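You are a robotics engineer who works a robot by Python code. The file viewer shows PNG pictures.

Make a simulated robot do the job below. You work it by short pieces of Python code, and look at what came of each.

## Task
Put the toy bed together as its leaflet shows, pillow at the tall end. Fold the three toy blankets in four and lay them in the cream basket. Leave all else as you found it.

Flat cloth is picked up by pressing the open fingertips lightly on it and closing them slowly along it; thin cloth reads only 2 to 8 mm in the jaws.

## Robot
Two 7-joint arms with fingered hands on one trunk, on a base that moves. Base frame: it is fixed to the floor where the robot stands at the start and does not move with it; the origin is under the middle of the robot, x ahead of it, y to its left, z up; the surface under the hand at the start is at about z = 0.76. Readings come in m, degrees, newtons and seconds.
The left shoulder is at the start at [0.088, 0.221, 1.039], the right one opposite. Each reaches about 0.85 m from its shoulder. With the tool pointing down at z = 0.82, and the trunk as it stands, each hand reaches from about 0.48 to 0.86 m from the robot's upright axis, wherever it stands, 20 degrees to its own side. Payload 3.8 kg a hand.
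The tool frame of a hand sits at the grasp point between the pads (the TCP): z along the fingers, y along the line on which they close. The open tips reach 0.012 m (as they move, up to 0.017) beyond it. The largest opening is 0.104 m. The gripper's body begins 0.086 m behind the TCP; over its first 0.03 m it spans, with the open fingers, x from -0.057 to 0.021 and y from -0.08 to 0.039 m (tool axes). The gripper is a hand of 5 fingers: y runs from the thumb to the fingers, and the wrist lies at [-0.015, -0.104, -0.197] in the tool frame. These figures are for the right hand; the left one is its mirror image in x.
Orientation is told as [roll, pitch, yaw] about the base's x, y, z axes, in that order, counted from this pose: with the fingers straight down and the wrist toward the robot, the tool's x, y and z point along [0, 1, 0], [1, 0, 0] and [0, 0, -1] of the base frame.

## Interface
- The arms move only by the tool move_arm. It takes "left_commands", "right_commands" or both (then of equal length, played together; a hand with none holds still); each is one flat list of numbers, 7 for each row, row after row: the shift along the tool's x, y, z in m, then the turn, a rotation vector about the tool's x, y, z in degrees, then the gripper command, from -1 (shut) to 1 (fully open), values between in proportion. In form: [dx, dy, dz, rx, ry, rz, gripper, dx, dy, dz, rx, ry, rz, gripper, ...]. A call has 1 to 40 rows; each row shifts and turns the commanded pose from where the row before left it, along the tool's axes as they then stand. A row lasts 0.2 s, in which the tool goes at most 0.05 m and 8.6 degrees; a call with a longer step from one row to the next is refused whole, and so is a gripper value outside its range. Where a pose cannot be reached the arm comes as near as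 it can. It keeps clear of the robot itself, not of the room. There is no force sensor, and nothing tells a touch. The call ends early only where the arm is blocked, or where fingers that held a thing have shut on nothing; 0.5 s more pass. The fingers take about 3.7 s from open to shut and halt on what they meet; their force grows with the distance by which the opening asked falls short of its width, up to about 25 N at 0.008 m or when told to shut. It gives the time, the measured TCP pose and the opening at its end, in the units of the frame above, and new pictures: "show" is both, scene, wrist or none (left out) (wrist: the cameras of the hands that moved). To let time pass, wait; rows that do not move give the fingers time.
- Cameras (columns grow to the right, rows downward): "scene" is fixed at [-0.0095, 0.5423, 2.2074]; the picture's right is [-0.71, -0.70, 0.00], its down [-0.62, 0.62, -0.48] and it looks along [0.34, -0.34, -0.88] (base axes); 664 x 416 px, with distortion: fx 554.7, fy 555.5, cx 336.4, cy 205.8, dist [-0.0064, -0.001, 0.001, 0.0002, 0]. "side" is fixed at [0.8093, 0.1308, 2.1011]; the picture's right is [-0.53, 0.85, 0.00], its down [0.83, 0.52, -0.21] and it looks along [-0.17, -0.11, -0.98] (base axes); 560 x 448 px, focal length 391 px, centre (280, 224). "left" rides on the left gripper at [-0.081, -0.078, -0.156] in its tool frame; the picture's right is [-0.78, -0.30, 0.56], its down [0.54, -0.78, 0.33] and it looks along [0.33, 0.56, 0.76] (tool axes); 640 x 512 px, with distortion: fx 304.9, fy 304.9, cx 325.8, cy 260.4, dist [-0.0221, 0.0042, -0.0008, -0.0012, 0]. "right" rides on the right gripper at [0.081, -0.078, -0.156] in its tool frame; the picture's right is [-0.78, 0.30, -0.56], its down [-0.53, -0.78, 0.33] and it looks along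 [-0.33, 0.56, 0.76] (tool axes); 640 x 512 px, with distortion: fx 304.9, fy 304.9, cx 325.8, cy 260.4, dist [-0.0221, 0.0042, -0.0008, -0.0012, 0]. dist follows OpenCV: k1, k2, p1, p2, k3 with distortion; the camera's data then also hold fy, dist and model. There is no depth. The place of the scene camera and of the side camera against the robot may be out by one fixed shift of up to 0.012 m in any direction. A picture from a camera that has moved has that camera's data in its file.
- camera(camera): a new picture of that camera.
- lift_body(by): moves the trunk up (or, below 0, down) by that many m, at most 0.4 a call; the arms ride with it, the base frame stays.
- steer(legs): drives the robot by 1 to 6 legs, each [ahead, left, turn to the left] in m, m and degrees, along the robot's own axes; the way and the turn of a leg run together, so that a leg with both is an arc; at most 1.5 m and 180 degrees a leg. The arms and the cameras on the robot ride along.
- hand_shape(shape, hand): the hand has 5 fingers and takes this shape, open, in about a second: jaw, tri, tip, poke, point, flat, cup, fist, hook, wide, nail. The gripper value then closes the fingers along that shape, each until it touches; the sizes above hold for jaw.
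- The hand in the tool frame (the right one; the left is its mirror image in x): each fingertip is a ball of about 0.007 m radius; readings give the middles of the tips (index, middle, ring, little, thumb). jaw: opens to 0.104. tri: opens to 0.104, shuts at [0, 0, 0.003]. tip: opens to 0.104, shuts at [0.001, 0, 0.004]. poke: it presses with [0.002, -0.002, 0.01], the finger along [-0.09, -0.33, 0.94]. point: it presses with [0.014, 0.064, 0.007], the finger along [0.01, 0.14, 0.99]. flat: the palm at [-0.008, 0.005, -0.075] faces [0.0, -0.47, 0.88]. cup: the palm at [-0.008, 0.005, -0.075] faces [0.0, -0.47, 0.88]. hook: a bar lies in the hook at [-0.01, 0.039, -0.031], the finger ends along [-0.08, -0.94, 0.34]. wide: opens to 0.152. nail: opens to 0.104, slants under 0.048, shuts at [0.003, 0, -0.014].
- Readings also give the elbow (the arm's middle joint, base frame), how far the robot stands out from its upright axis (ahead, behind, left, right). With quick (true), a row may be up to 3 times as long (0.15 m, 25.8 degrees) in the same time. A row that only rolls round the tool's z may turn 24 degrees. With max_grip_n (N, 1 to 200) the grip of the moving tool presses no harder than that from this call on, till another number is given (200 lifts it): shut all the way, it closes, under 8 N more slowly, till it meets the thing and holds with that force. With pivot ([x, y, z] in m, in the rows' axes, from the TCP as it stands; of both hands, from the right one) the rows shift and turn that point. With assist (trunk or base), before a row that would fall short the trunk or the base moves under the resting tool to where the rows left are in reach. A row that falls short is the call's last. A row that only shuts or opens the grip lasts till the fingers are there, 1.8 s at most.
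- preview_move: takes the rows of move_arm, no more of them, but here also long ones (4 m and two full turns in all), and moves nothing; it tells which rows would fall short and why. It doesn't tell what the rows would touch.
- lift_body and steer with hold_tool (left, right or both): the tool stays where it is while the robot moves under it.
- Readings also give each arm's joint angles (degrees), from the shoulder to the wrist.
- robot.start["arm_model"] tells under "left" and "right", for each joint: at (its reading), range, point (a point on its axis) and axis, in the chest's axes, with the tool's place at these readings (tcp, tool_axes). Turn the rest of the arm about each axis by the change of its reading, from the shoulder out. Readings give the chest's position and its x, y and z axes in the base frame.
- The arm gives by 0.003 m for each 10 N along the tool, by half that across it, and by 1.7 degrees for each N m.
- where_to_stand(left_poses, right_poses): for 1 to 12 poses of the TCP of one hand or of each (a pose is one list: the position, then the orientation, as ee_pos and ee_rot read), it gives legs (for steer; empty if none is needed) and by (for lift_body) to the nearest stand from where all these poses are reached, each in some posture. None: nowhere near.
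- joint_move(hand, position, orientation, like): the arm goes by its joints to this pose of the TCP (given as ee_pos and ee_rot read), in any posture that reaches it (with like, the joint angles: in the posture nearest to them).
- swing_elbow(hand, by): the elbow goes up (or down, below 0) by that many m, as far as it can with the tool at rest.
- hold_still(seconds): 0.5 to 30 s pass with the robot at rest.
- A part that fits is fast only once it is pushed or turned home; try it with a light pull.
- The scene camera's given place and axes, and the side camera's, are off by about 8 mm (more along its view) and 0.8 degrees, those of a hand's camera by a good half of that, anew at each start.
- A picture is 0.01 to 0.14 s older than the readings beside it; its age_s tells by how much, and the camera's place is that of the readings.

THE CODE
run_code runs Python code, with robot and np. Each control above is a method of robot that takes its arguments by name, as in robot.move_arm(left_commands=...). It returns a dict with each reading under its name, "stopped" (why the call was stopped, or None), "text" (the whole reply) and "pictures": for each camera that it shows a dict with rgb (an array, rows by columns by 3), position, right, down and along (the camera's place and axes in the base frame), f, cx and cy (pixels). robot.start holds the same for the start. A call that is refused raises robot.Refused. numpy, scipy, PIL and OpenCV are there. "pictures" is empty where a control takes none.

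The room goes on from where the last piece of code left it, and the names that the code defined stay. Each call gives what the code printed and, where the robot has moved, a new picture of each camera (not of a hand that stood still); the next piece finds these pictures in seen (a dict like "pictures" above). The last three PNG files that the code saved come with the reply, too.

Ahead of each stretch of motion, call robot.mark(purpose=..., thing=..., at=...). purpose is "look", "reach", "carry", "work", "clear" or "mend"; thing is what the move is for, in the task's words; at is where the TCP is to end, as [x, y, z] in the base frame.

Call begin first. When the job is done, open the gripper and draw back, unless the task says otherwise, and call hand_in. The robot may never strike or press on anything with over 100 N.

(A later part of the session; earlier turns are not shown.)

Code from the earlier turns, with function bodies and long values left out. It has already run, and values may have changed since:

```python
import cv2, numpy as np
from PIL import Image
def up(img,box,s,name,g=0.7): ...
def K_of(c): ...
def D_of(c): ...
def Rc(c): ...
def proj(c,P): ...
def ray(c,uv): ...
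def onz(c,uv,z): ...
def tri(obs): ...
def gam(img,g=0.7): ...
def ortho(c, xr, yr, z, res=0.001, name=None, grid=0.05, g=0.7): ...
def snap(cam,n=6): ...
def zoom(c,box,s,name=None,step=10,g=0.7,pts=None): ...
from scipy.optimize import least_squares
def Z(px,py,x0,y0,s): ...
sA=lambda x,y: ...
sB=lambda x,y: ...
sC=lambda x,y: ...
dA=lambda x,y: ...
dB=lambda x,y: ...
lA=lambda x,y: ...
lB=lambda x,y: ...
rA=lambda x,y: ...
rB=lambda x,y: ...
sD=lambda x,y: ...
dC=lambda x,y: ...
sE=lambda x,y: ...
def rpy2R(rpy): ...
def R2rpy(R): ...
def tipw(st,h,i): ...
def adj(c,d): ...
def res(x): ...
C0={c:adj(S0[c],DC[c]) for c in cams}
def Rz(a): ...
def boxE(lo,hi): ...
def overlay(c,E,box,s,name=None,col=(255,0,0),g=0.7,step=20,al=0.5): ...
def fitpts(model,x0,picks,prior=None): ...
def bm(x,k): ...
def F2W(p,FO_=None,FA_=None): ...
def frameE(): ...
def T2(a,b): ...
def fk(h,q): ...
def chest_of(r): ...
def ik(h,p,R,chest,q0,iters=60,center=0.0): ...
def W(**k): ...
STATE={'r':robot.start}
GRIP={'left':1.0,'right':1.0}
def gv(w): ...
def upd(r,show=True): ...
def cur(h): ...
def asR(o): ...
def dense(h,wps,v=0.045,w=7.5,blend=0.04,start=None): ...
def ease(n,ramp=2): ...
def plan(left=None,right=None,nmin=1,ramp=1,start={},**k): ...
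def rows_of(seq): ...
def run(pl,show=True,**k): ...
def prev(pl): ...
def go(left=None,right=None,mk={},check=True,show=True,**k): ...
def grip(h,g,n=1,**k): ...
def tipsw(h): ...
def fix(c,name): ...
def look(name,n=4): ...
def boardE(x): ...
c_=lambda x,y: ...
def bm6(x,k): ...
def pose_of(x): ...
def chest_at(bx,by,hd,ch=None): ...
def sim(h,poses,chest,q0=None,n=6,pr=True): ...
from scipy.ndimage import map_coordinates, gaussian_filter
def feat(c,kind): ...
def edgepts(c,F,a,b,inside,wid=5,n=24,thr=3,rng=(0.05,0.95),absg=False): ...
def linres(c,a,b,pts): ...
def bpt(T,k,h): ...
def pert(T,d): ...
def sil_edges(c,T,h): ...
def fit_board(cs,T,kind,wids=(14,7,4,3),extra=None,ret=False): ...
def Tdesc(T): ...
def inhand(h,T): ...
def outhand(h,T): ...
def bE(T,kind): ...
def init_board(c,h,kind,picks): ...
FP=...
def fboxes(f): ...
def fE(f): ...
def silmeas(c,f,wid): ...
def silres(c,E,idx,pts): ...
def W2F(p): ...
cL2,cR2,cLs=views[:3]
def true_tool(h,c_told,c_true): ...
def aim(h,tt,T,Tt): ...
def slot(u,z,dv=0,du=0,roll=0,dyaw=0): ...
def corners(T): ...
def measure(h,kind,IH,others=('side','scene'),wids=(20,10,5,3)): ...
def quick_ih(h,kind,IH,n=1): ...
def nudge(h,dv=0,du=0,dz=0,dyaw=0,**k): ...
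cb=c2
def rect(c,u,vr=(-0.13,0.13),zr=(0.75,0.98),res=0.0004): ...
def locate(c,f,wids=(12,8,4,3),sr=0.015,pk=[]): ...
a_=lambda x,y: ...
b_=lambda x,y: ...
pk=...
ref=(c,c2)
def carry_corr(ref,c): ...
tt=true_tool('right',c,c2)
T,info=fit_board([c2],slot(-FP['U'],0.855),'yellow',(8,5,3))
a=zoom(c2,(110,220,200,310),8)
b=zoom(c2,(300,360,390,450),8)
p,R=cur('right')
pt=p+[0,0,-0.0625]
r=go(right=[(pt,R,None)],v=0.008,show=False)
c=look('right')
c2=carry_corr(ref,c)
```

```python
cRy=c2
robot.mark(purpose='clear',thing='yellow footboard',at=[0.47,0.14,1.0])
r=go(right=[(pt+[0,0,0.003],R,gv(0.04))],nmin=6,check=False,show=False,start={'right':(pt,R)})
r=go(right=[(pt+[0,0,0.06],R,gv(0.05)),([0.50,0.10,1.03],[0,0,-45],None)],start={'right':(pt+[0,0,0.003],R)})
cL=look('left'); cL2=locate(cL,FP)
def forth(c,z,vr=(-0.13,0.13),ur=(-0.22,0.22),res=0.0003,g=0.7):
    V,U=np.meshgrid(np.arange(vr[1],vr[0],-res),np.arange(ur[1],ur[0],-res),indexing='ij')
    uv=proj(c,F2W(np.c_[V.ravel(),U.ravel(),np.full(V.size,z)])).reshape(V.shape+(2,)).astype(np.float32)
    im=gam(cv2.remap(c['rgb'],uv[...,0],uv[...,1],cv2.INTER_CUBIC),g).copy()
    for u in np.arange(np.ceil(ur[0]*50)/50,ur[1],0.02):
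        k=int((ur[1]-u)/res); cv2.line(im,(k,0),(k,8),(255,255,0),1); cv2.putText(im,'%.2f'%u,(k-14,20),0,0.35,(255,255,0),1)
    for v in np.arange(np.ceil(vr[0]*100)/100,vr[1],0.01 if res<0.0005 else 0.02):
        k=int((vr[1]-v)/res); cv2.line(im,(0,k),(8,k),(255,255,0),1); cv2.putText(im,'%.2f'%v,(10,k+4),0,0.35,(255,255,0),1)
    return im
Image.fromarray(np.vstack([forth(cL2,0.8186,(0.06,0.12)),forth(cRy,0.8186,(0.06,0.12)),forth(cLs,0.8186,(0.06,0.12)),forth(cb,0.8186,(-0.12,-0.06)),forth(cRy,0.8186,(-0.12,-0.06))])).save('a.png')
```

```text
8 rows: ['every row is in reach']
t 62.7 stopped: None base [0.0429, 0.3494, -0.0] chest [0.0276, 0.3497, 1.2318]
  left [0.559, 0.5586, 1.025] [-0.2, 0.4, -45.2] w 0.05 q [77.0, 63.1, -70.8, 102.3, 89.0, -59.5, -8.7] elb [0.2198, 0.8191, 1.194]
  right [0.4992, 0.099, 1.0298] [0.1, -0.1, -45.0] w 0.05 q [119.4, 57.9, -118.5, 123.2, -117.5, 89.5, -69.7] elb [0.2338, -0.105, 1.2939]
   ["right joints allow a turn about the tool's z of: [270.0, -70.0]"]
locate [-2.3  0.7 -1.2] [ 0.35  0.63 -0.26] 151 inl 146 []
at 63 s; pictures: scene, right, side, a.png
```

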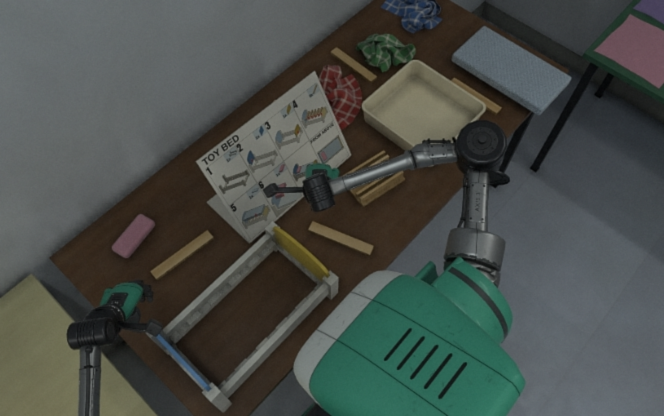

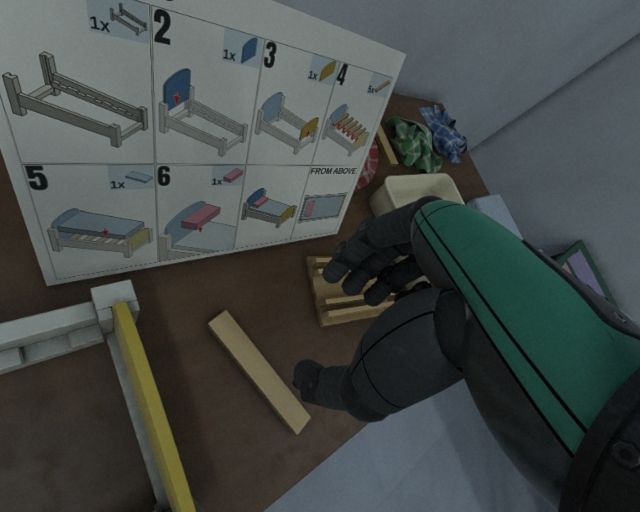

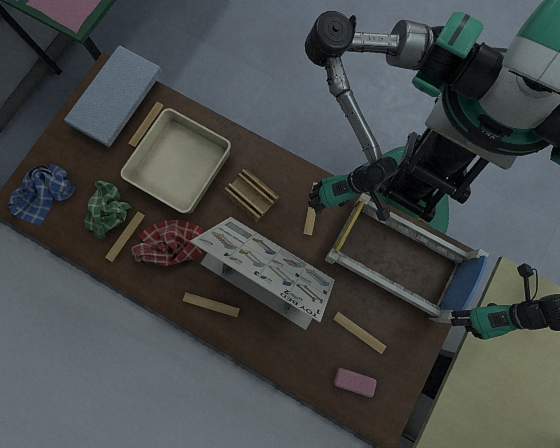

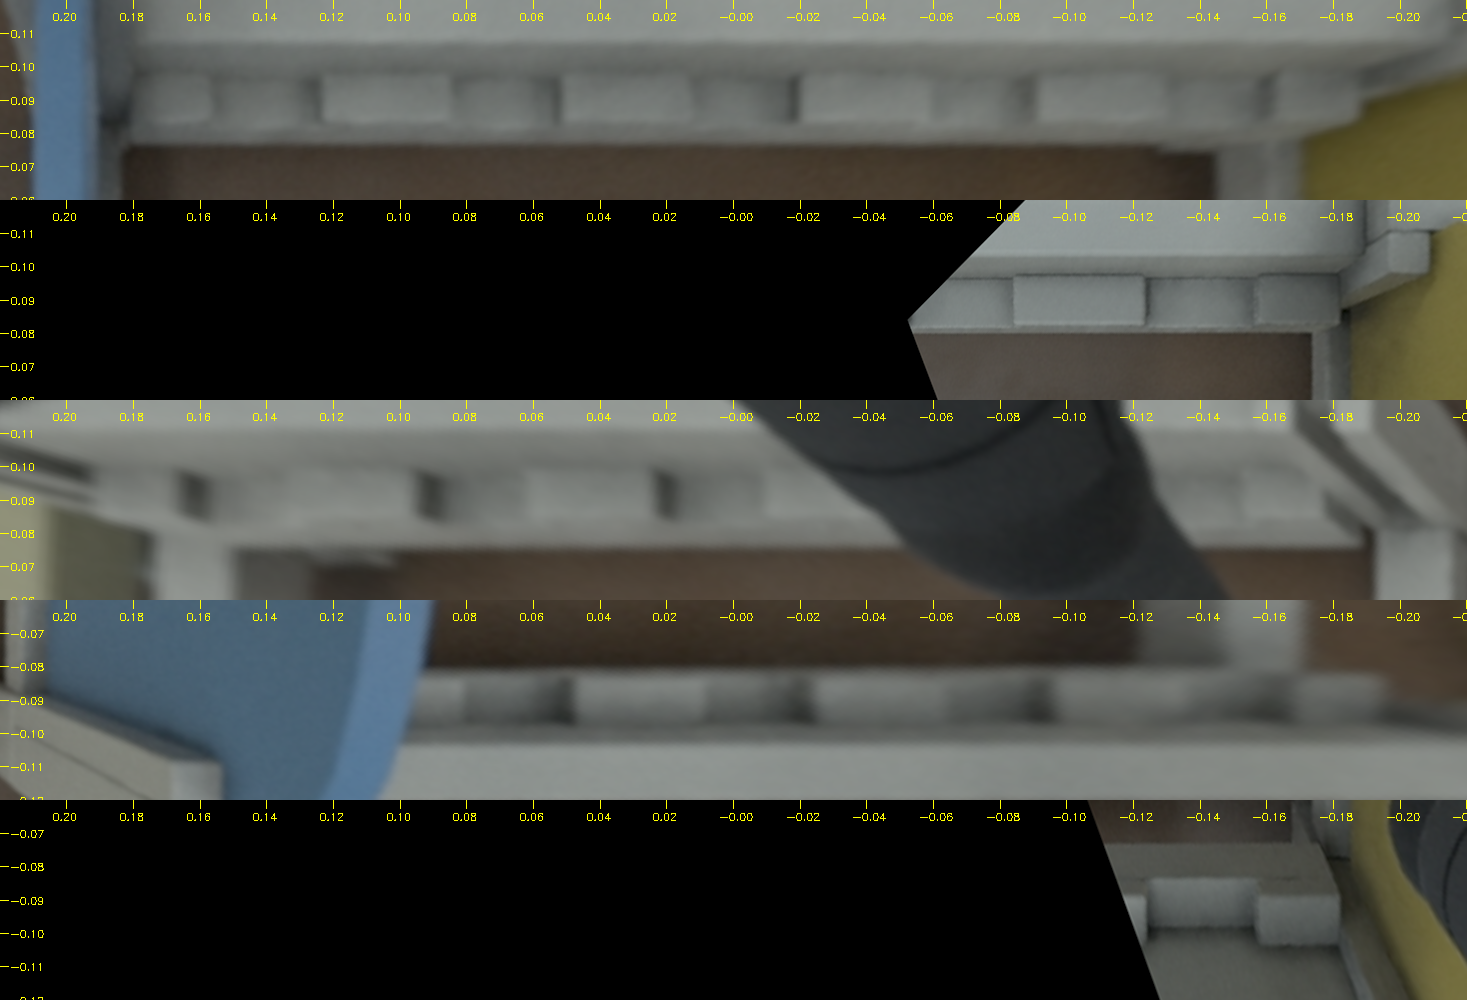

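```python
cR=look('right'); cD=look('side',8); cS=look('scene',8)
SL,SW,STk=0.191,0.030,0.010
def spt(T,k): return T[0]+T[1]@np.array([k[0]*SL/2,k[1]*SW/2,k[2]*STk/2])
def sE(T): return np.array([[T[0]+T[1]@a,T[0]+T[1]@b] for a,b in boxE([-SL/2,-SW/2,-STk/2],[SL/2,SW/2,STk/2])])
def box_sil(c,T,half):
    v=T[1].T@(c['position']-T[0]); E=[]
    for ax in range(3):
        o=[k for k in range(3) if k!=ax]
        for i in(-1,1):
            for j in(-1,1):
                f1=v[o[0]]*i>half[o[0]]; f2=v[o[1]]*j>half[o[1]]
                if f1!=f2:
                    a=[0]*3;b=[0]*3;a[ax]=-1;b[ax]=1;a[o[0]]=b[o[0]]=i;a[o[1]]=b[o[1]]=j;E.append((tuple(a),tuple(b)))
    return E
def featw(c):
    im=gaussian_filter(c['rgb'].astype(np.float32),(0.5,0.5,0)); return im[...,1]-im[...,2]
def fit_slat(cs,T,wids=(8,5,3),mode='flat',Ff=featw,thr=1.0,prior=(0.02,0.2)):
    Fs=[Ff(c) for c in cs]; half=np.array([SL,SW,STk])/2
    for wid in wids:
        M=[]
        for c,F in zip(cs,Fs):
            k=1 if c['f']<310 else 0.5
            for a,b in box_sil(c,T,half):
                n=30 if a[0]!=b[0] else 10 if a[1]!=b[1] else 3
                M.append((c,a,b,edgepts(c,F,spt(T,a),spt(T,b),T[0],max(wid*k,1.5),n,thr,(0.1,0.9) if n<30 else (.03,.97))))
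        ex=(lambda d:np.array([d[0],d[1],0,0,0,d[2]])) if mode=='flat' else (lambda d:d)
        def r(d):
            D=ex(d); T2_=pert(T,D); return np.concatenate([linres(c,spt(T2_,a),spt(T2_,b),p) for c,a,b,p in M]+[D[:3]/prior[0],D[3:]/prior[1]])
        s=least_squares(r,np.zeros(3 if mode=='flat' else 6),loss='cauchy',f_scale=max(0.5,wid/6),x_scale=0.01); T=pert(T,ex(s.x))
    return T,[(len(p),int((np.abs(linres(c,spt(T,a),spt(T,b),p))<0.8).sum())) for c,a,b,p in M]
ZT=0.7585
SLAT={}
for k,(x,y,a) in dict(A=(.462,.043,20.6),B=(.742,.394,87),C=(.927,-.071,-75),D=(.895,-.453,0.5),E=(.515,-.643,2.5)).items():
    T,info=fit_slat([cD] if k=='C' else [cD,cS],(np.array([x,y,ZT+STk/2]),Rz(a))); SLAT[k]=T; print(k,Tdesc(T),info)
cR2=locate(cR,FP); T,info=fit_slat([cR2],SLAT['A']); print(Tdesc(T),info)
overlay(cR2,sE(T),(190,295,330,445),7,'a.png',al=.3)
ch=chest_of(STATE['r'])
o=sim('right',[([.45,0.0,1.03],[0,0,100])],ch,q0=[70,60,-70,110,110,-70,-65],n=3); qT=o[-1][0]
q0=np.array(STATE['r']['right_joint angles'])
for s in np.linspace(0,1,7):
    p,R,pts,_=fk('right',q0+(qT-q0)*s); print((ch[1]@p+ch[0]).round(2),(ch[1]@(p+R@[.081,-.078,-.156])+ch[0]).round(2),(ch[1]@pts[3]+ch[0]).round(2))
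sim('right',[([.462,.043,.77],[0,0,110.6]),([.456,.518,.95],[0,0,92.7]),([.456,.518,.83],[0,0,92.7])],ch,q0=qT);
```

```text
A (array([0.4622, 0.0427, 0.7635]), array([ 0. ,  0. , 21.2])) [(18, 18), (16, 16), (6, 6), (10, 10), (3, 3), (3, 3), (30, 30), (30, 30), (10, 10), (10, 10), (3, 3), (3, 3)]
B (array([0.7399, 0.3954, 0.7635]), array([ 0. ,  0. , 86.8])) [(30, 30), (30, 30), (10, 10), (10, 10), (3, 3), (3, 3), (30, 30), (30, 30), (10, 10), (10, 10), (3, 3), (3, 3)]
C (array([ 0.9271, -0.0701,  0.7635]), array([  0. ,   0. , -73.9])) [(30, 30), (30, 30), (10, 10), (10, 10), (3, 3), (3, 3)]
D (array([ 0.8948, -0.4546,  0.7635]), array([0. , 0. , 0.5])) [(30, 30), (30, 30), (10, 10), (10, 10), (3, 3), (3, 3), (30, 30), (30, 30), (10, 10), (10, 10), (3, 3), (3, 3)]
E (array([ 0.5168, -0.6436,  0.7635]), array([0. , 0. , 3.2])) [(30, 30), (30, 30), (10, 10), (10, 10), (3, 3), (3, 3), (30, 30), (8, 8), (10, 10), (10, 10), (3, 3), (0, 0)]
locate [-1.5 -0.1  1.5] [ 0.05 -0.19  0.12] 51 inl 48 []
(array([0.4607, 0.0418, 0.7635]), array([ 0. ,  0. , 20.9])) [(30, 30), (30, 15), (10, 0), (10, 10), (3, 2), (3, 3)]
right [0.45 0.   1.03] [  0.   0. 100.] q [ 71.  77. -64.  92. 122. -91. -84.] err 0.0 0.0 elb [ 0.16 -0.15  1.21] wr [ 0.48 -0.1   1.23]
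[0.5  0.1  1.03] [0.5  0.21 1.19] [ 0.23 -0.1   1.29]
[0.46 0.26 1.04] [0.52 0.21 1.22] [ 0.23 -0.11  1.27]
[0.53 0.31 1.19] [0.56 0.13 1.25] [ 0.22 -0.12  1.25]
[0.66 0.18 1.26] [0.57 0.02 1.21] [ 0.21 -0.13  1.23]
[0.7  0.01 1.17] [ 0.52 -0.05  1.15] [ 0.19 -0.14  1.22]
[ 0.6  -0.05  1.03] [ 0.44 -0.06  1.14] [ 0.18 -0.14  1.21]
[ 0.45 -0.    1.03] [ 0.38 -0.09  1.19] [ 0.16 -0.15  1.21]
right [0.462 0.043 0.77 ] [  0.   0. 111.] q [  50.   54.  -69.   68.  110.  -76. -110.] err 0.0 0.0 elb [ 0.22 -0.09  1.1 ] wr [ 0.51 -0.05  0.97]
right [0.456 0.518 0.95 ] [ 0.  0. 93.] q [ 70.   8. -76.  83.  81. -63. -25.] err 0.0 0.0 elb [0.34 0.12 1.12] wr [0.48 0.41 1.15]
right [0.456 0.518 0.83 ] [ 0.  0. 93.] q [ 60.   5. -80.  72.  77. -53. -36.] err 0.0 0.0 elb [0.31 0.13 1.07] wr [0.48 0.41 1.03]
at 63 s; pictures: a.png
```

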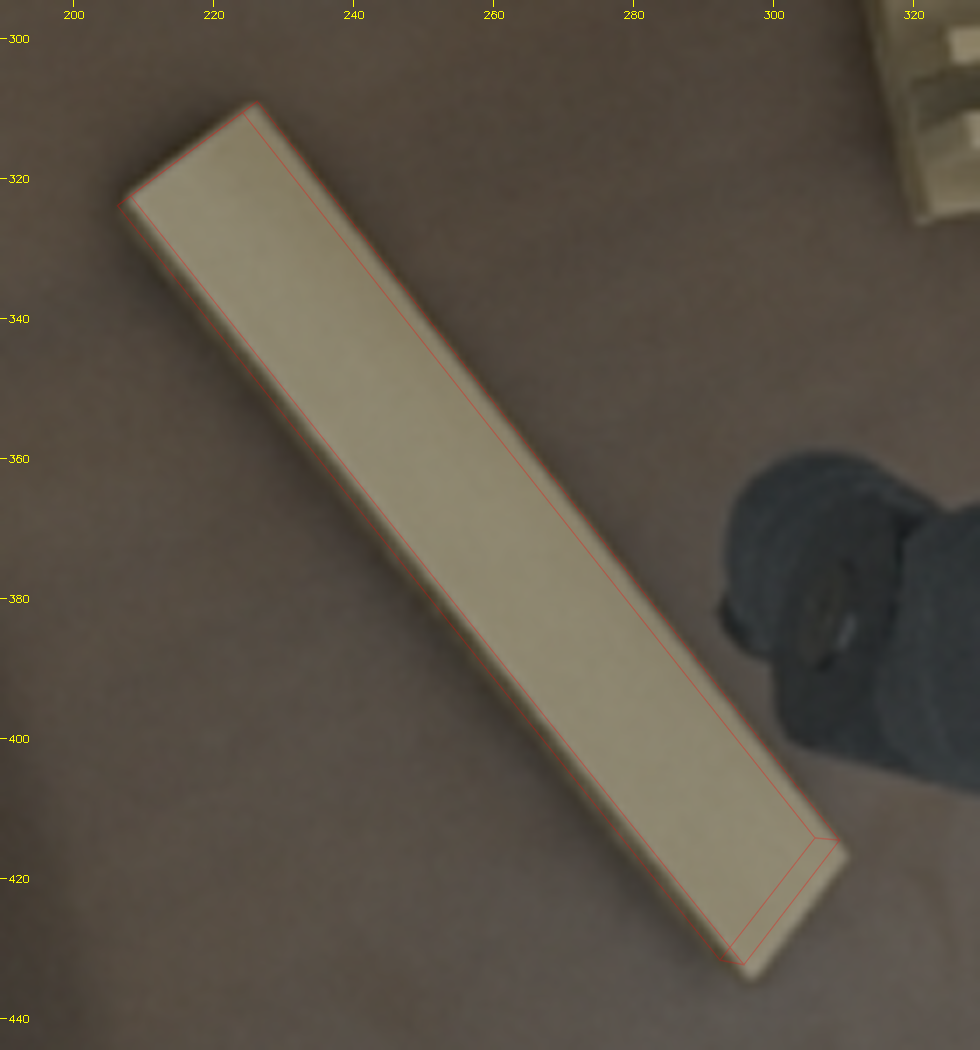

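```python
robot.mark(purpose='reach',thing='slat',at=[0.462,0.043,0.77])
r=upd(robot.joint_move(hand='right',position=[0.45,0.02,1.02],orientation=[0,0,105],like=[float(a) for a in qT]))
r=upd(robot.hand_shape(shape='tri',hand='right'),False); print(r['right_gripper_width'],r['right_fingertips']); GRIP['right']=1
```

```text
t 68.0 stopped: None base [0.0429, 0.3494, -0.0] chest [0.0281, 0.3495, 1.2304]
  left [0.559, 0.5584, 1.0252] [-0.2, 0.4, -45.2] w 0.05 q [77.5, 63.2, -71.1, 102.4, 89.2, -59.6, -8.7] elb [0.2211, 0.8189, 1.194]
  right [0.4506, 0.02, 1.0209] [-0.2, -0.4, 105.1] w 0.05 q [70.8, 74.2, -64.3, 92.6, 121.4, -91.9, -86.4] elb [0.1698, -0.145, 1.199]
0.0979 [[0.0093, 0.0567, 0.0034], [-0.0091, 0.0591, 0.0041], [-0.024, -0.0066, -0.0528], [-0.035, -0.0085, -0.0569], [0.0, -0.0582, 0.0016]]
at 69 s; pictures: scene, right, side
```

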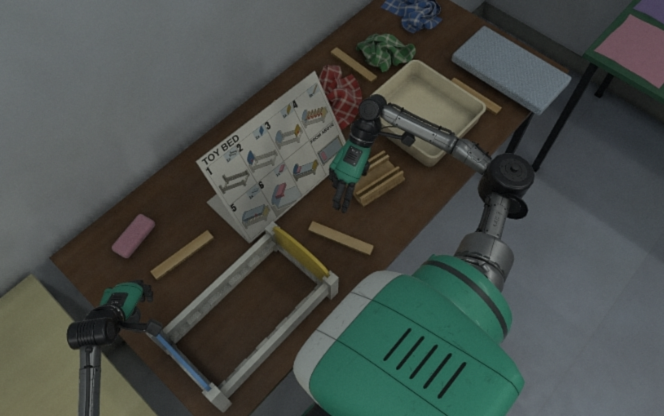

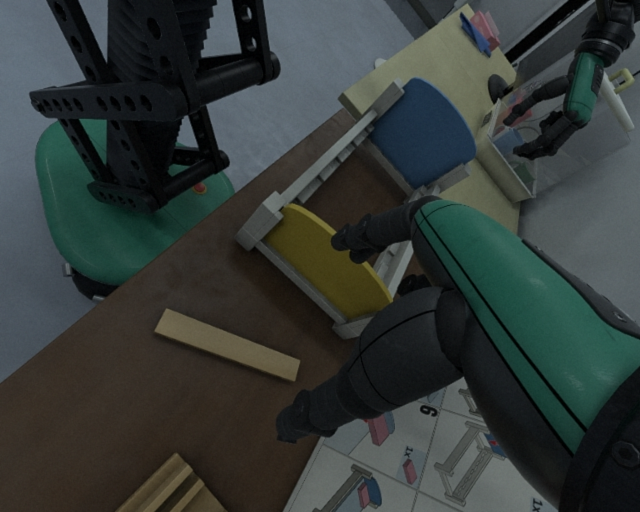

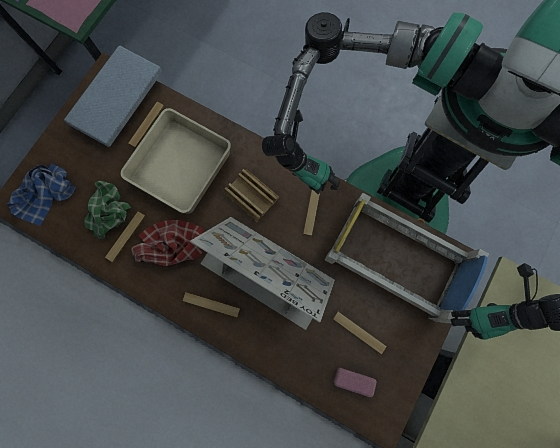

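```python
ch=chest_at(0.10,0.27,0)
sim('left',[([.74,.395,.77],[0,0,-3.2]),([.47,.24,.96],[0,0,-87.3]),([.47,.24,.83],[0,0,-87.3])],ch);
sim('right',[([.462,.043,.77],[0,0,111]),([.456,.518,.95],[0,0,92.7]),([.456,.518,.83],[0,0,92.7])],ch);
robot.mark(purpose='reach',thing='two slats',at=[0.74,0.395,0.77])
r=upd(robot.steer(legs=[[0.057,-0.08,0]]),False)
r=go(left=[([0.735,0.40,0.90],[0,0,-3.2],gv(0.052)),([0.740,0.395,0.80],None,None)],right=[([0.462,0.04,0.90],[0,0,111.2],gv(0.052)),([0.462,0.043,0.80],None,None)],v=0.03)
cL=look('left');cR=look('right')
TB,info=fit_slat([cL],SLAT['B'],(16,10,5,3)); print(Tdesc(TB),info)
TA,info=fit_slat([cR],SLAT['A'],(16,10,5,3)); print(Tdesc(TA),info)
a=overlay(cL,sE(TB),(230,220,560,450),3,al=.3); b=overlay(cR,sE(TA),(90,220,420,450),3,al=.3); Image.fromarray(np.vstack([a,b])).save('a.png')
```

```text
left [0.74  0.395 0.77 ] [ 0.  0. -3.] q [ 61.  21. -79.  54.  38. -42.  47.] err 0.0 0.0 elb [0.37 0.57 1.08] wr [0.64 0.42 0.97]
left [0.47 0.24 0.96] [  0.   0. -87.] q [ 72.  38. -79. 113.  84. -58. -17.] err 0.0 0.0 elb [0.36 0.65 1.14] wr [0.48 0.35 1.16]
left [0.47 0.24 0.83] [  0.   0. -87.] q [ 58.  35. -83. 103.  74. -49. -26.] err 0.0 0.0 elb [0.33 0.64 1.08] wr [0.48 0.35 1.03]
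right [0.462 0.043 0.77 ] [  0.   0. 111.] q [ 47.  59. -73.  91. 106. -65. -95.] err 0.0 0.0 elb [ 0.25 -0.19  1.11] wr [ 0.51 -0.05  0.97]
right [0.456 0.518 0.95 ] [ 0.  0. 93.] q [ 70.  -4. -79.  80.  73. -62. -15.] err 0.0 0.0 elb [0.39 0.1  1.12] wr [0.48 0.41 1.15]
right [0.456 0.518 0.83 ] [ 0.  0. 93.] q [ 60.  -6. -85.  69.  70. -50. -24.] err 0.0 0.0 elb [0.37 0.11 1.07] wr [0.48 0.41 1.03]
11 rows: ['every row is in reach']
t 73.9 stopped: None base [0.0945, 0.2694, 0.0] chest [0.0851, 0.2699, 1.2304]
  left [0.7391, 0.3957, 0.8003] [-0.1, 0.0, -3.5] w 0.0518 q [65.0, 24.3, -81.6, 60.7, 40.9, -45.6, 48.5] elb [0.3711, 0.585, 1.0982]
  right [0.4602, 0.0452, 0.8012] [0.2, 0.2, 111.1] w 0.0522 q [51.9, 62.6, -76.0, 95.9, 108.2, -65.2, -92.1] elb [0.249, -0.197, 1.127]
   ["left joints allow a turn about the tool's z of: [20.0, -60.0]", "right joints allow a turn about the tool's z of: [50.0, -120.0]"]
(array([0.7291, 0.3998, 0.7635]), array([ 0. ,  0. , 65.8])) [(0, 0), (7, 4), (0, 0), (0, 0), (0, 0), (0, 0)]
(array([0.4595, 0.0497, 0.7635]), array([ 0. ,  0. , 19.6])) [(22, 7), (24, 11), (10, 10), (0, 0), (3, 3), (0, 0)]
at 74 s; pictures: scene, right, left, side, a.png
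```

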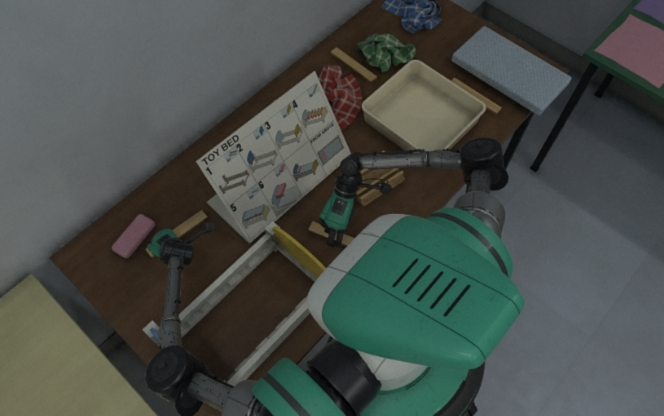

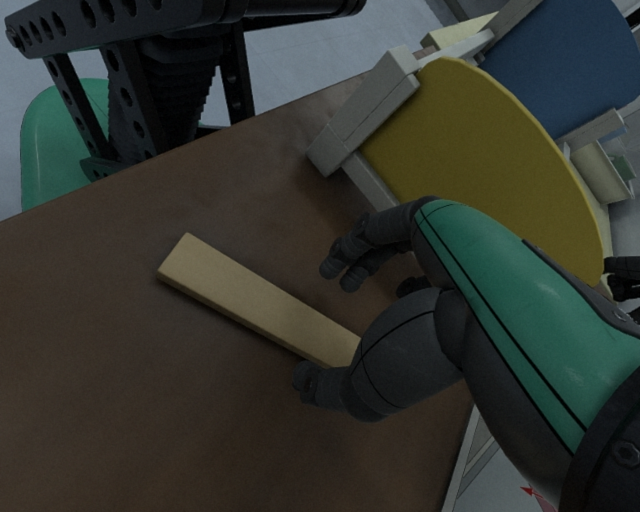

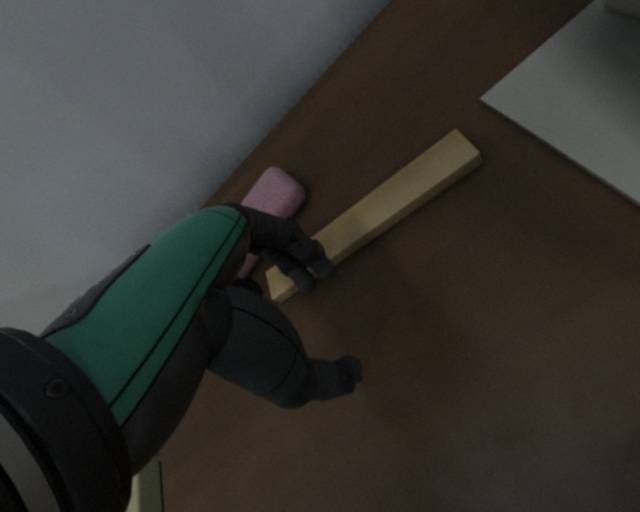

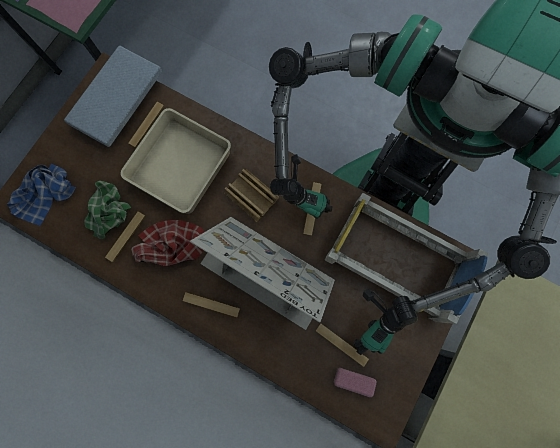

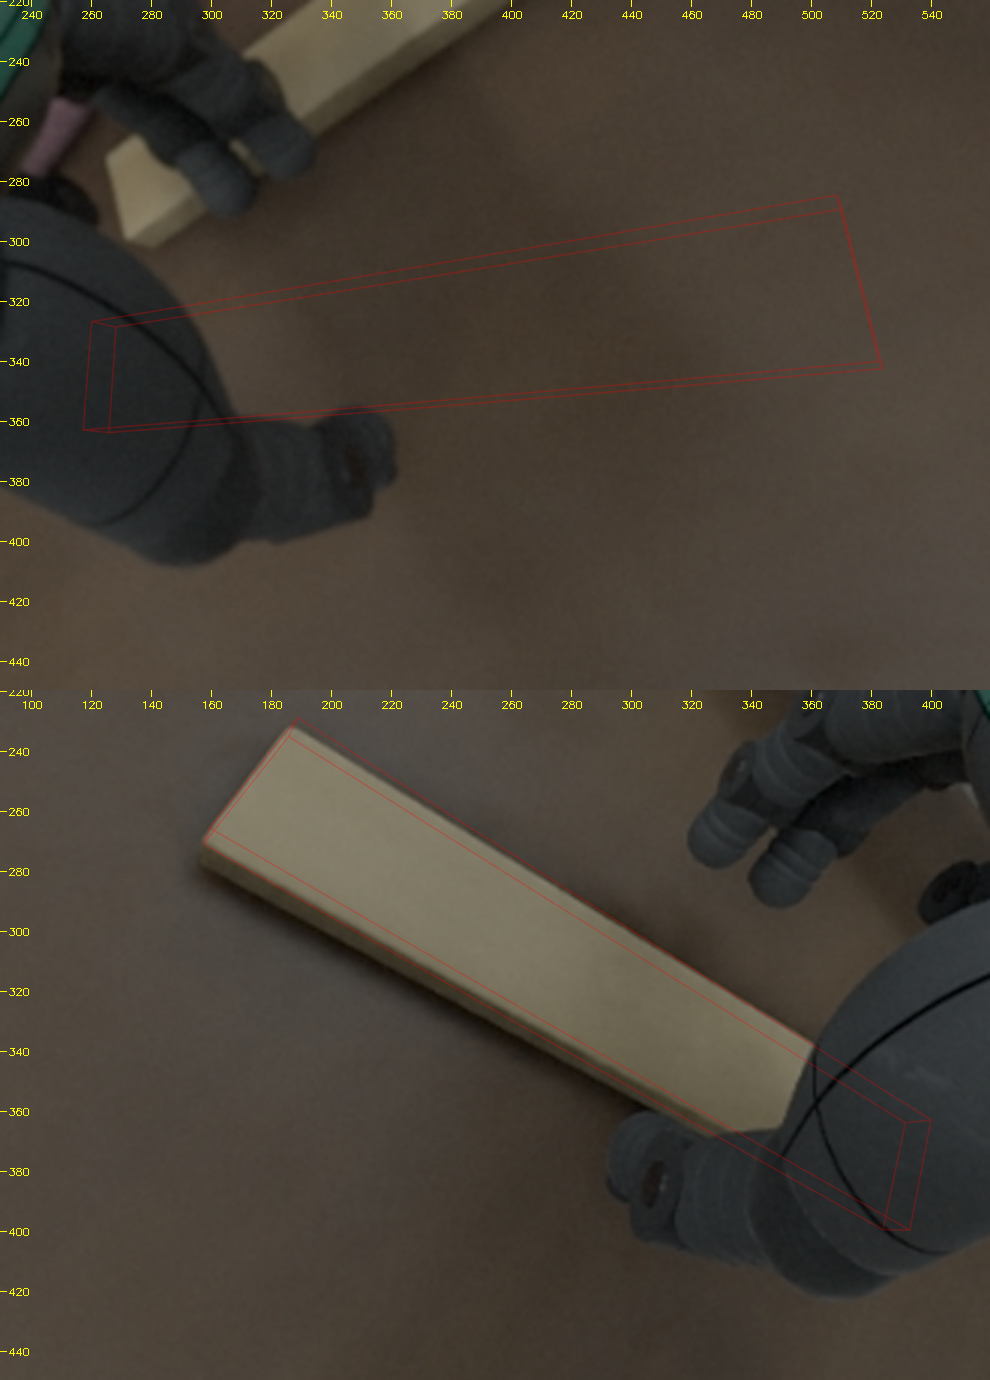

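```python
cD2=look('side',6); cS2=look('scene',6)
d=np.abs(cD2['rgb']/cD2['rgb'].mean()-cD['rgb']/cD['rgb'].mean()).mean(2)
Image.fromarray(cv2.resize((np.clip(d*2,0,1)*255).astype(np.uint8),None,fx=1.5,fy=1.5)).save('b.png')
TB,info=fit_slat([cD2,cS2],(np.array([0.807,0.367,ZT+.005]),Rz(87)),(12,8,5,3)); print(Tdesc(TB),info)
zoom(cL,(250,115,500,315),5,'a.png')
```

```text
(array([0.8044, 0.3665, 0.7635]), array([ 0. ,  0. , 86.1])) [(30, 30), (30, 30), (10, 10), (10, 10), (3, 3), (3, 3), (21, 21), (22, 22), (10, 10), (10, 10), (3, 3), (3, 3)]
at 74 s; pictures: b.png, a.png
```

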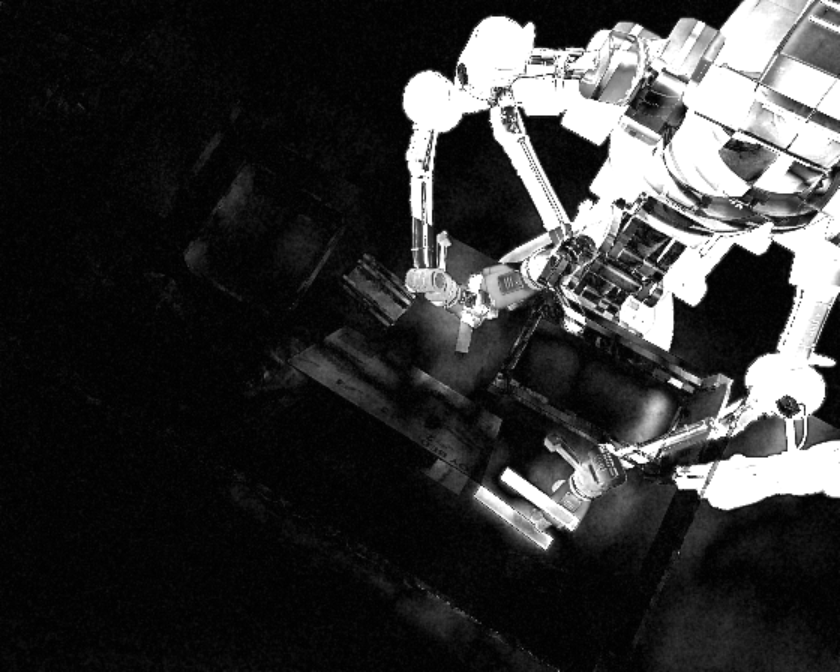

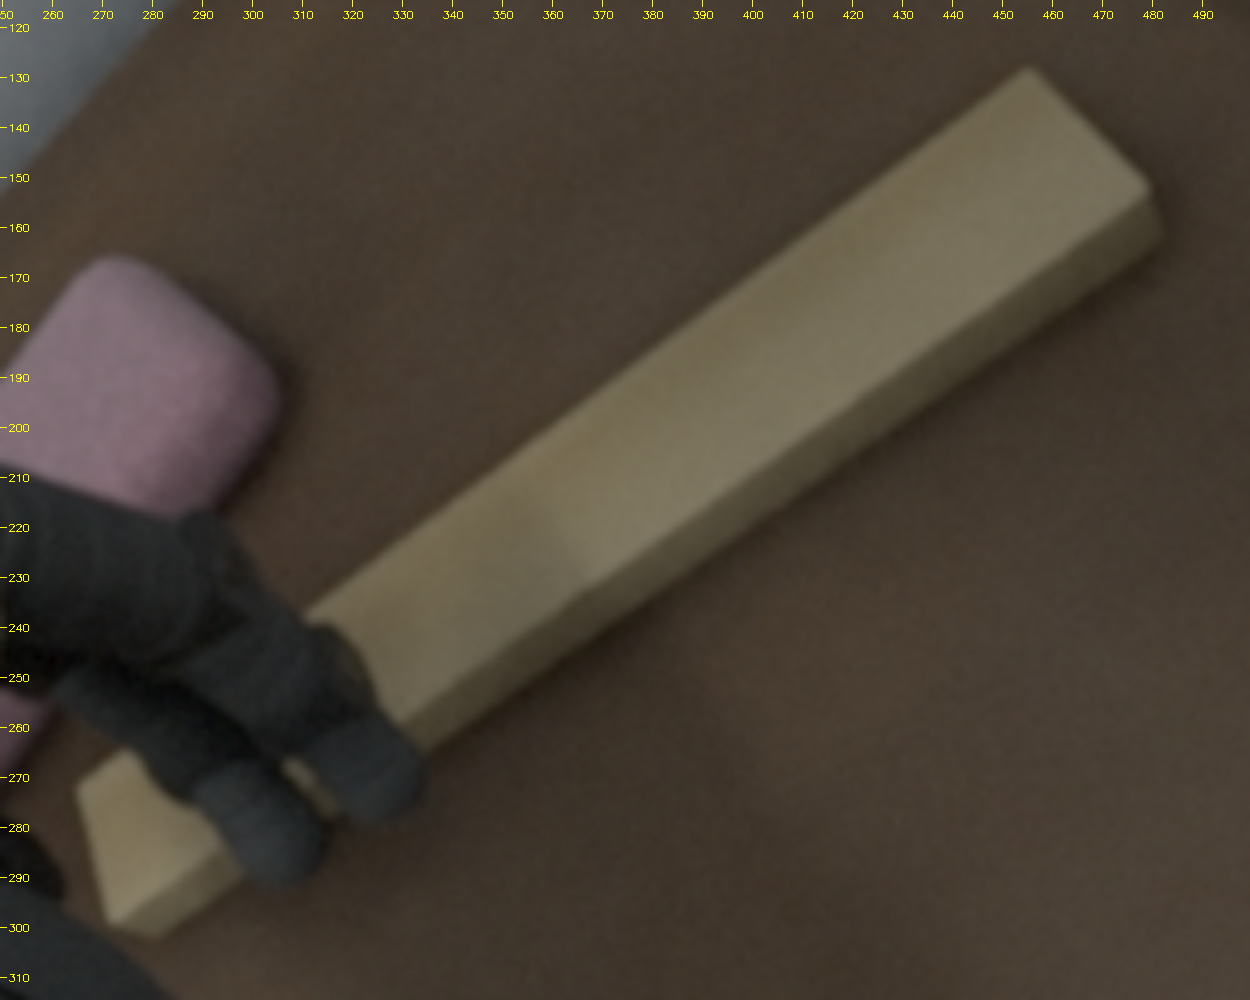

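```python
a_=lambda x,y:Z(x,y,250,115,5)
pk=[((-1,-1,1),a_(1031,64)),((-1,1,1),a_(1153,188)),((-1,1,-1),a_(1167,240)),((1,-1,1),a_(74,790)),((1,1,1),a_(108,925)),((1,1,-1),a_(157,940))]
def sm(x,k): return np.array([x[0],x[1],x[2]+x[6]/2])+Rz(x[3])@(np.array(k)*x[4:7]/2)
for zt in(0.7585,0.761):
    x_,e=fitpts(sm,[.804,.366,zt,86,.192,.03,.012],[(cL,k,uv) for k,uv in pk],lambda x:[(x[2]-zt)/1e-5]); print(x_.round(4),e.round(1))
# lengths from the fixed cameras
for th in(0.012,):
  STk=th
  for k in 'ACDE':
    T=(np.r_[SLAT[k][0][:2],ZT+th/2],SLAT[k][1]); out=[]
    for c in ([C0['side'],C0['scene']] if k in'D' else [C0['side']]):
        F=featw(c); Ls=[]
        for a,b in box_sil(c,T,np.array([SL,SW,STk])/2):
            if a[1]!=b[1]:
                p=edgepts(c,F,spt(T,a),spt(T,b),T[0],2,8,1,(.25,.75)); Ls.append(((onz(c,p,spt(T,a)[2])-T[0])@T[1])[:,0].mean())
        out.append(round(abs(Ls[0]-Ls[1]),4))
    print(k,out)
```

```text
[8.05200e-01 3.61900e-01 7.58500e-01 8.67586e+01 1.93800e-01 2.98000e-02
 1.24000e-02] [-0.2  0.4 -0.1 -0.4  0.3  0.   0.2 -0.3 -0.1  0.  -0.2  0.2  0. ]
[8.03300e-01 3.61400e-01 7.61000e-01 8.67586e+01 1.91400e-01 2.94000e-02
 1.23000e-02] [-0.2  0.4 -0.1 -0.4  0.3  0.   0.2 -0.3 -0.1  0.  -0.2  0.2  0. ]
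A [np.float64(0.1895)]
C [np.float64(0.1904)]
D [np.float64(0.1915), np.float64(0.1886)]
E [np.float64(0.1904)]
at 74 s; pictures: none, as the robot has not moved
```

```python
SL,SW,STk=0.191,0.0296,0.012
for k in SLAT: SLAT[k]=(np.r_[SLAT[k][0][:2],ZT+STk/2],SLAT[k][1])
def featg(c):
    im=gaussian_filter(c['rgb'].astype(np.float32),(0.5,0.5,0)); return im[...,1]-0.5*(im[...,2]+im[...,0])
for dz in(0,0.003):
    TA,info=fit_slat([cR],(SLAT['A'][0]+[0,0.004,dz],SLAT['A'][1]),(8,5,3),Ff=featg,thr=0.5); print(Tdesc(TA),info)
overlay(cR,sE(TA),(130,210,400,400),4,'a.png',al=.3)
prev(plan(left=[([0.8033,0.366,0.80],[0,0,-3.2],None),([0.8033,0.366,0.77],None,None)]))
```

```text
(array([0.4601, 0.0484, 0.7645]), array([ 0. ,  0. , 20.8])) [(21, 6), (23, 23), (10, 10), (0, 0), (3, 2), (0, 0)]
(array([0.4609, 0.0472, 0.7675]), array([ 0. ,  0. , 20.8])) [(19, 14), (23, 21), (10, 10), (0, 0), (3, 1), (0, 0)]
4 rows: ['left hand would fall short: row 3, 4 (row 3: the arm is stretched; short by 0.011 m and 0.0 degrees; the last pose is in reach with the trunk moved by -0.1 m; with assist the robot looks for a place from which the rows are in reach)']
at 74 s; pictures: scene, side, a.png
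```

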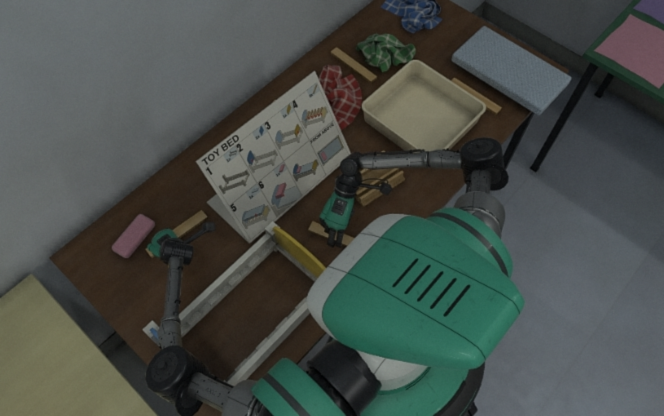

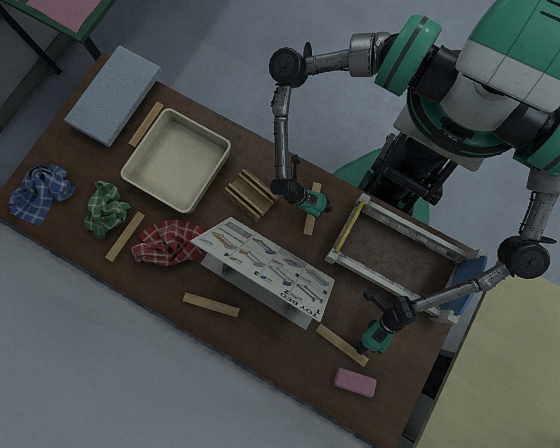

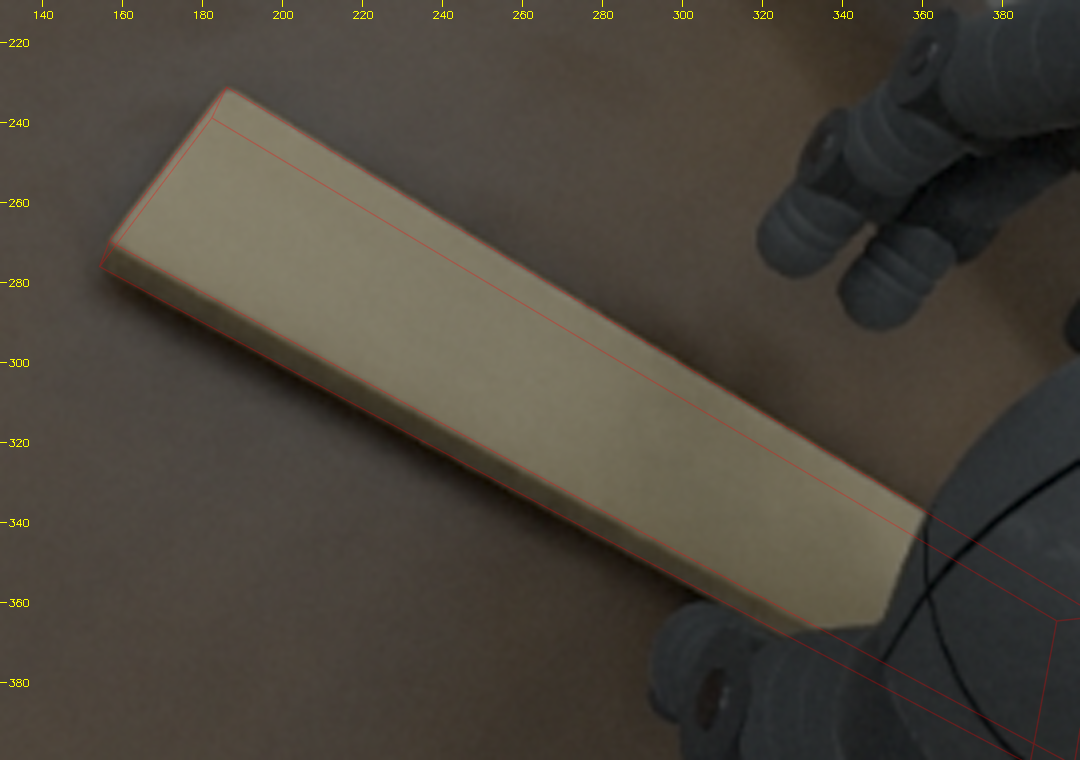

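```python
robot.mark(purpose='reach',thing='two slats',at=[0.803,0.366,0.771])
r=upd(robot.steer(legs=[[0.05,0,0]],hold_tool='right'))
r=go(left=[([0.8033,0.365,0.795],[0,0,-3.2],None),([0.8033,0.365,0.778],None,gv(0.046))],right=[([0.461,0.047,0.795],[0,0,110.8],None),([0.461,0.047,0.778],None,gv(0.046))],v=0.015)
cL=look('left');cR=look('right')
TB,info=fit_slat([cL],(np.array([.8033,.3614,.767]),Rz(86.8)),(10,5,3),Ff=featg,thr=0.5); print(Tdesc(TB),info)
TA,info=fit_slat([cR],TA,(8,5,3),Ff=featg,thr=0.5); print(Tdesc(TA),info)
a=overlay(cL,sE(TB),(230,180,560,410),3,al=.3); b=overlay(cR,sE(TA),(90,180,420,410),3,al=.3); Image.fromarray(np.vstack([a,b])).save('a.png')
```

```text
t 77.5 stopped: stopped in leg 1: the robot was blocked (the scanner: something stands in the base's way); the commanded pose is now the measured one base [0.1349, 0.2699, -0.3] chest [0.1219, 0.2696, 1.2306]
  left [0.776, 0.396, 0.8005] [-0.1, 0.0, -3.5] w 0.0518 q [65.0, 24.4, -81.6, 60.7, 40.9, -45.6, 48.5] elb [0.407, 0.5849, 1.0979]
  right [0.4611, 0.0447, 0.8011] [0.2, 0.2, 111.1] w 0.0522 q [49.0, 67.9, -76.3, 103.8, 107.1, -61.6, -90.6] elb [0.2639, -0.211, 1.137]
   ["stopped in leg 1: the robot was blocked (the scanner: something stands in the base's way); the commanded pose is now the measured one"]
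5 rows: ['every row is in reach']
t 79.5 stopped: None base [0.1349, 0.2699, -0.3] chest [0.1219, 0.2695, 1.2306]
  left [0.8029, 0.3652, 0.7774] [0.0, 0.1, -3.4] w 0.0457 q [65.1, 10.8, -80.6, 39.7, 43.8, -39.7, 41.6] elb [0.4211, 0.5168, 1.0929]
  right [0.4611, 0.0473, 0.7776] [0.2, 0.2, 111.1] w 0.0464 q [47.2, 65.5, -76.9, 100.6, 106.2, -60.0, -92.3] elb [0.2678, -0.2049, 1.1259]
   ["left joints allow a turn about the tool's z of: [10.0, -30.0]", "right joints allow a turn about the tool's z of: [50.0, -130.0]"]
(array([0.8022, 0.361 , 0.767 ]), array([ 0. ,  0. , 86.7])) [(22, 21), (21, 16), (10, 10), (0, 0), (3, 3), (0, 0)]
(array([0.4607, 0.0472, 0.7675]), array([ 0. ,  0. , 20.6])) [(16, 9), (21, 21), (10, 10), (0, 0), (3, 3), (2, 0)]
at 80 s; pictures: scene, right, left, side, a.png
```

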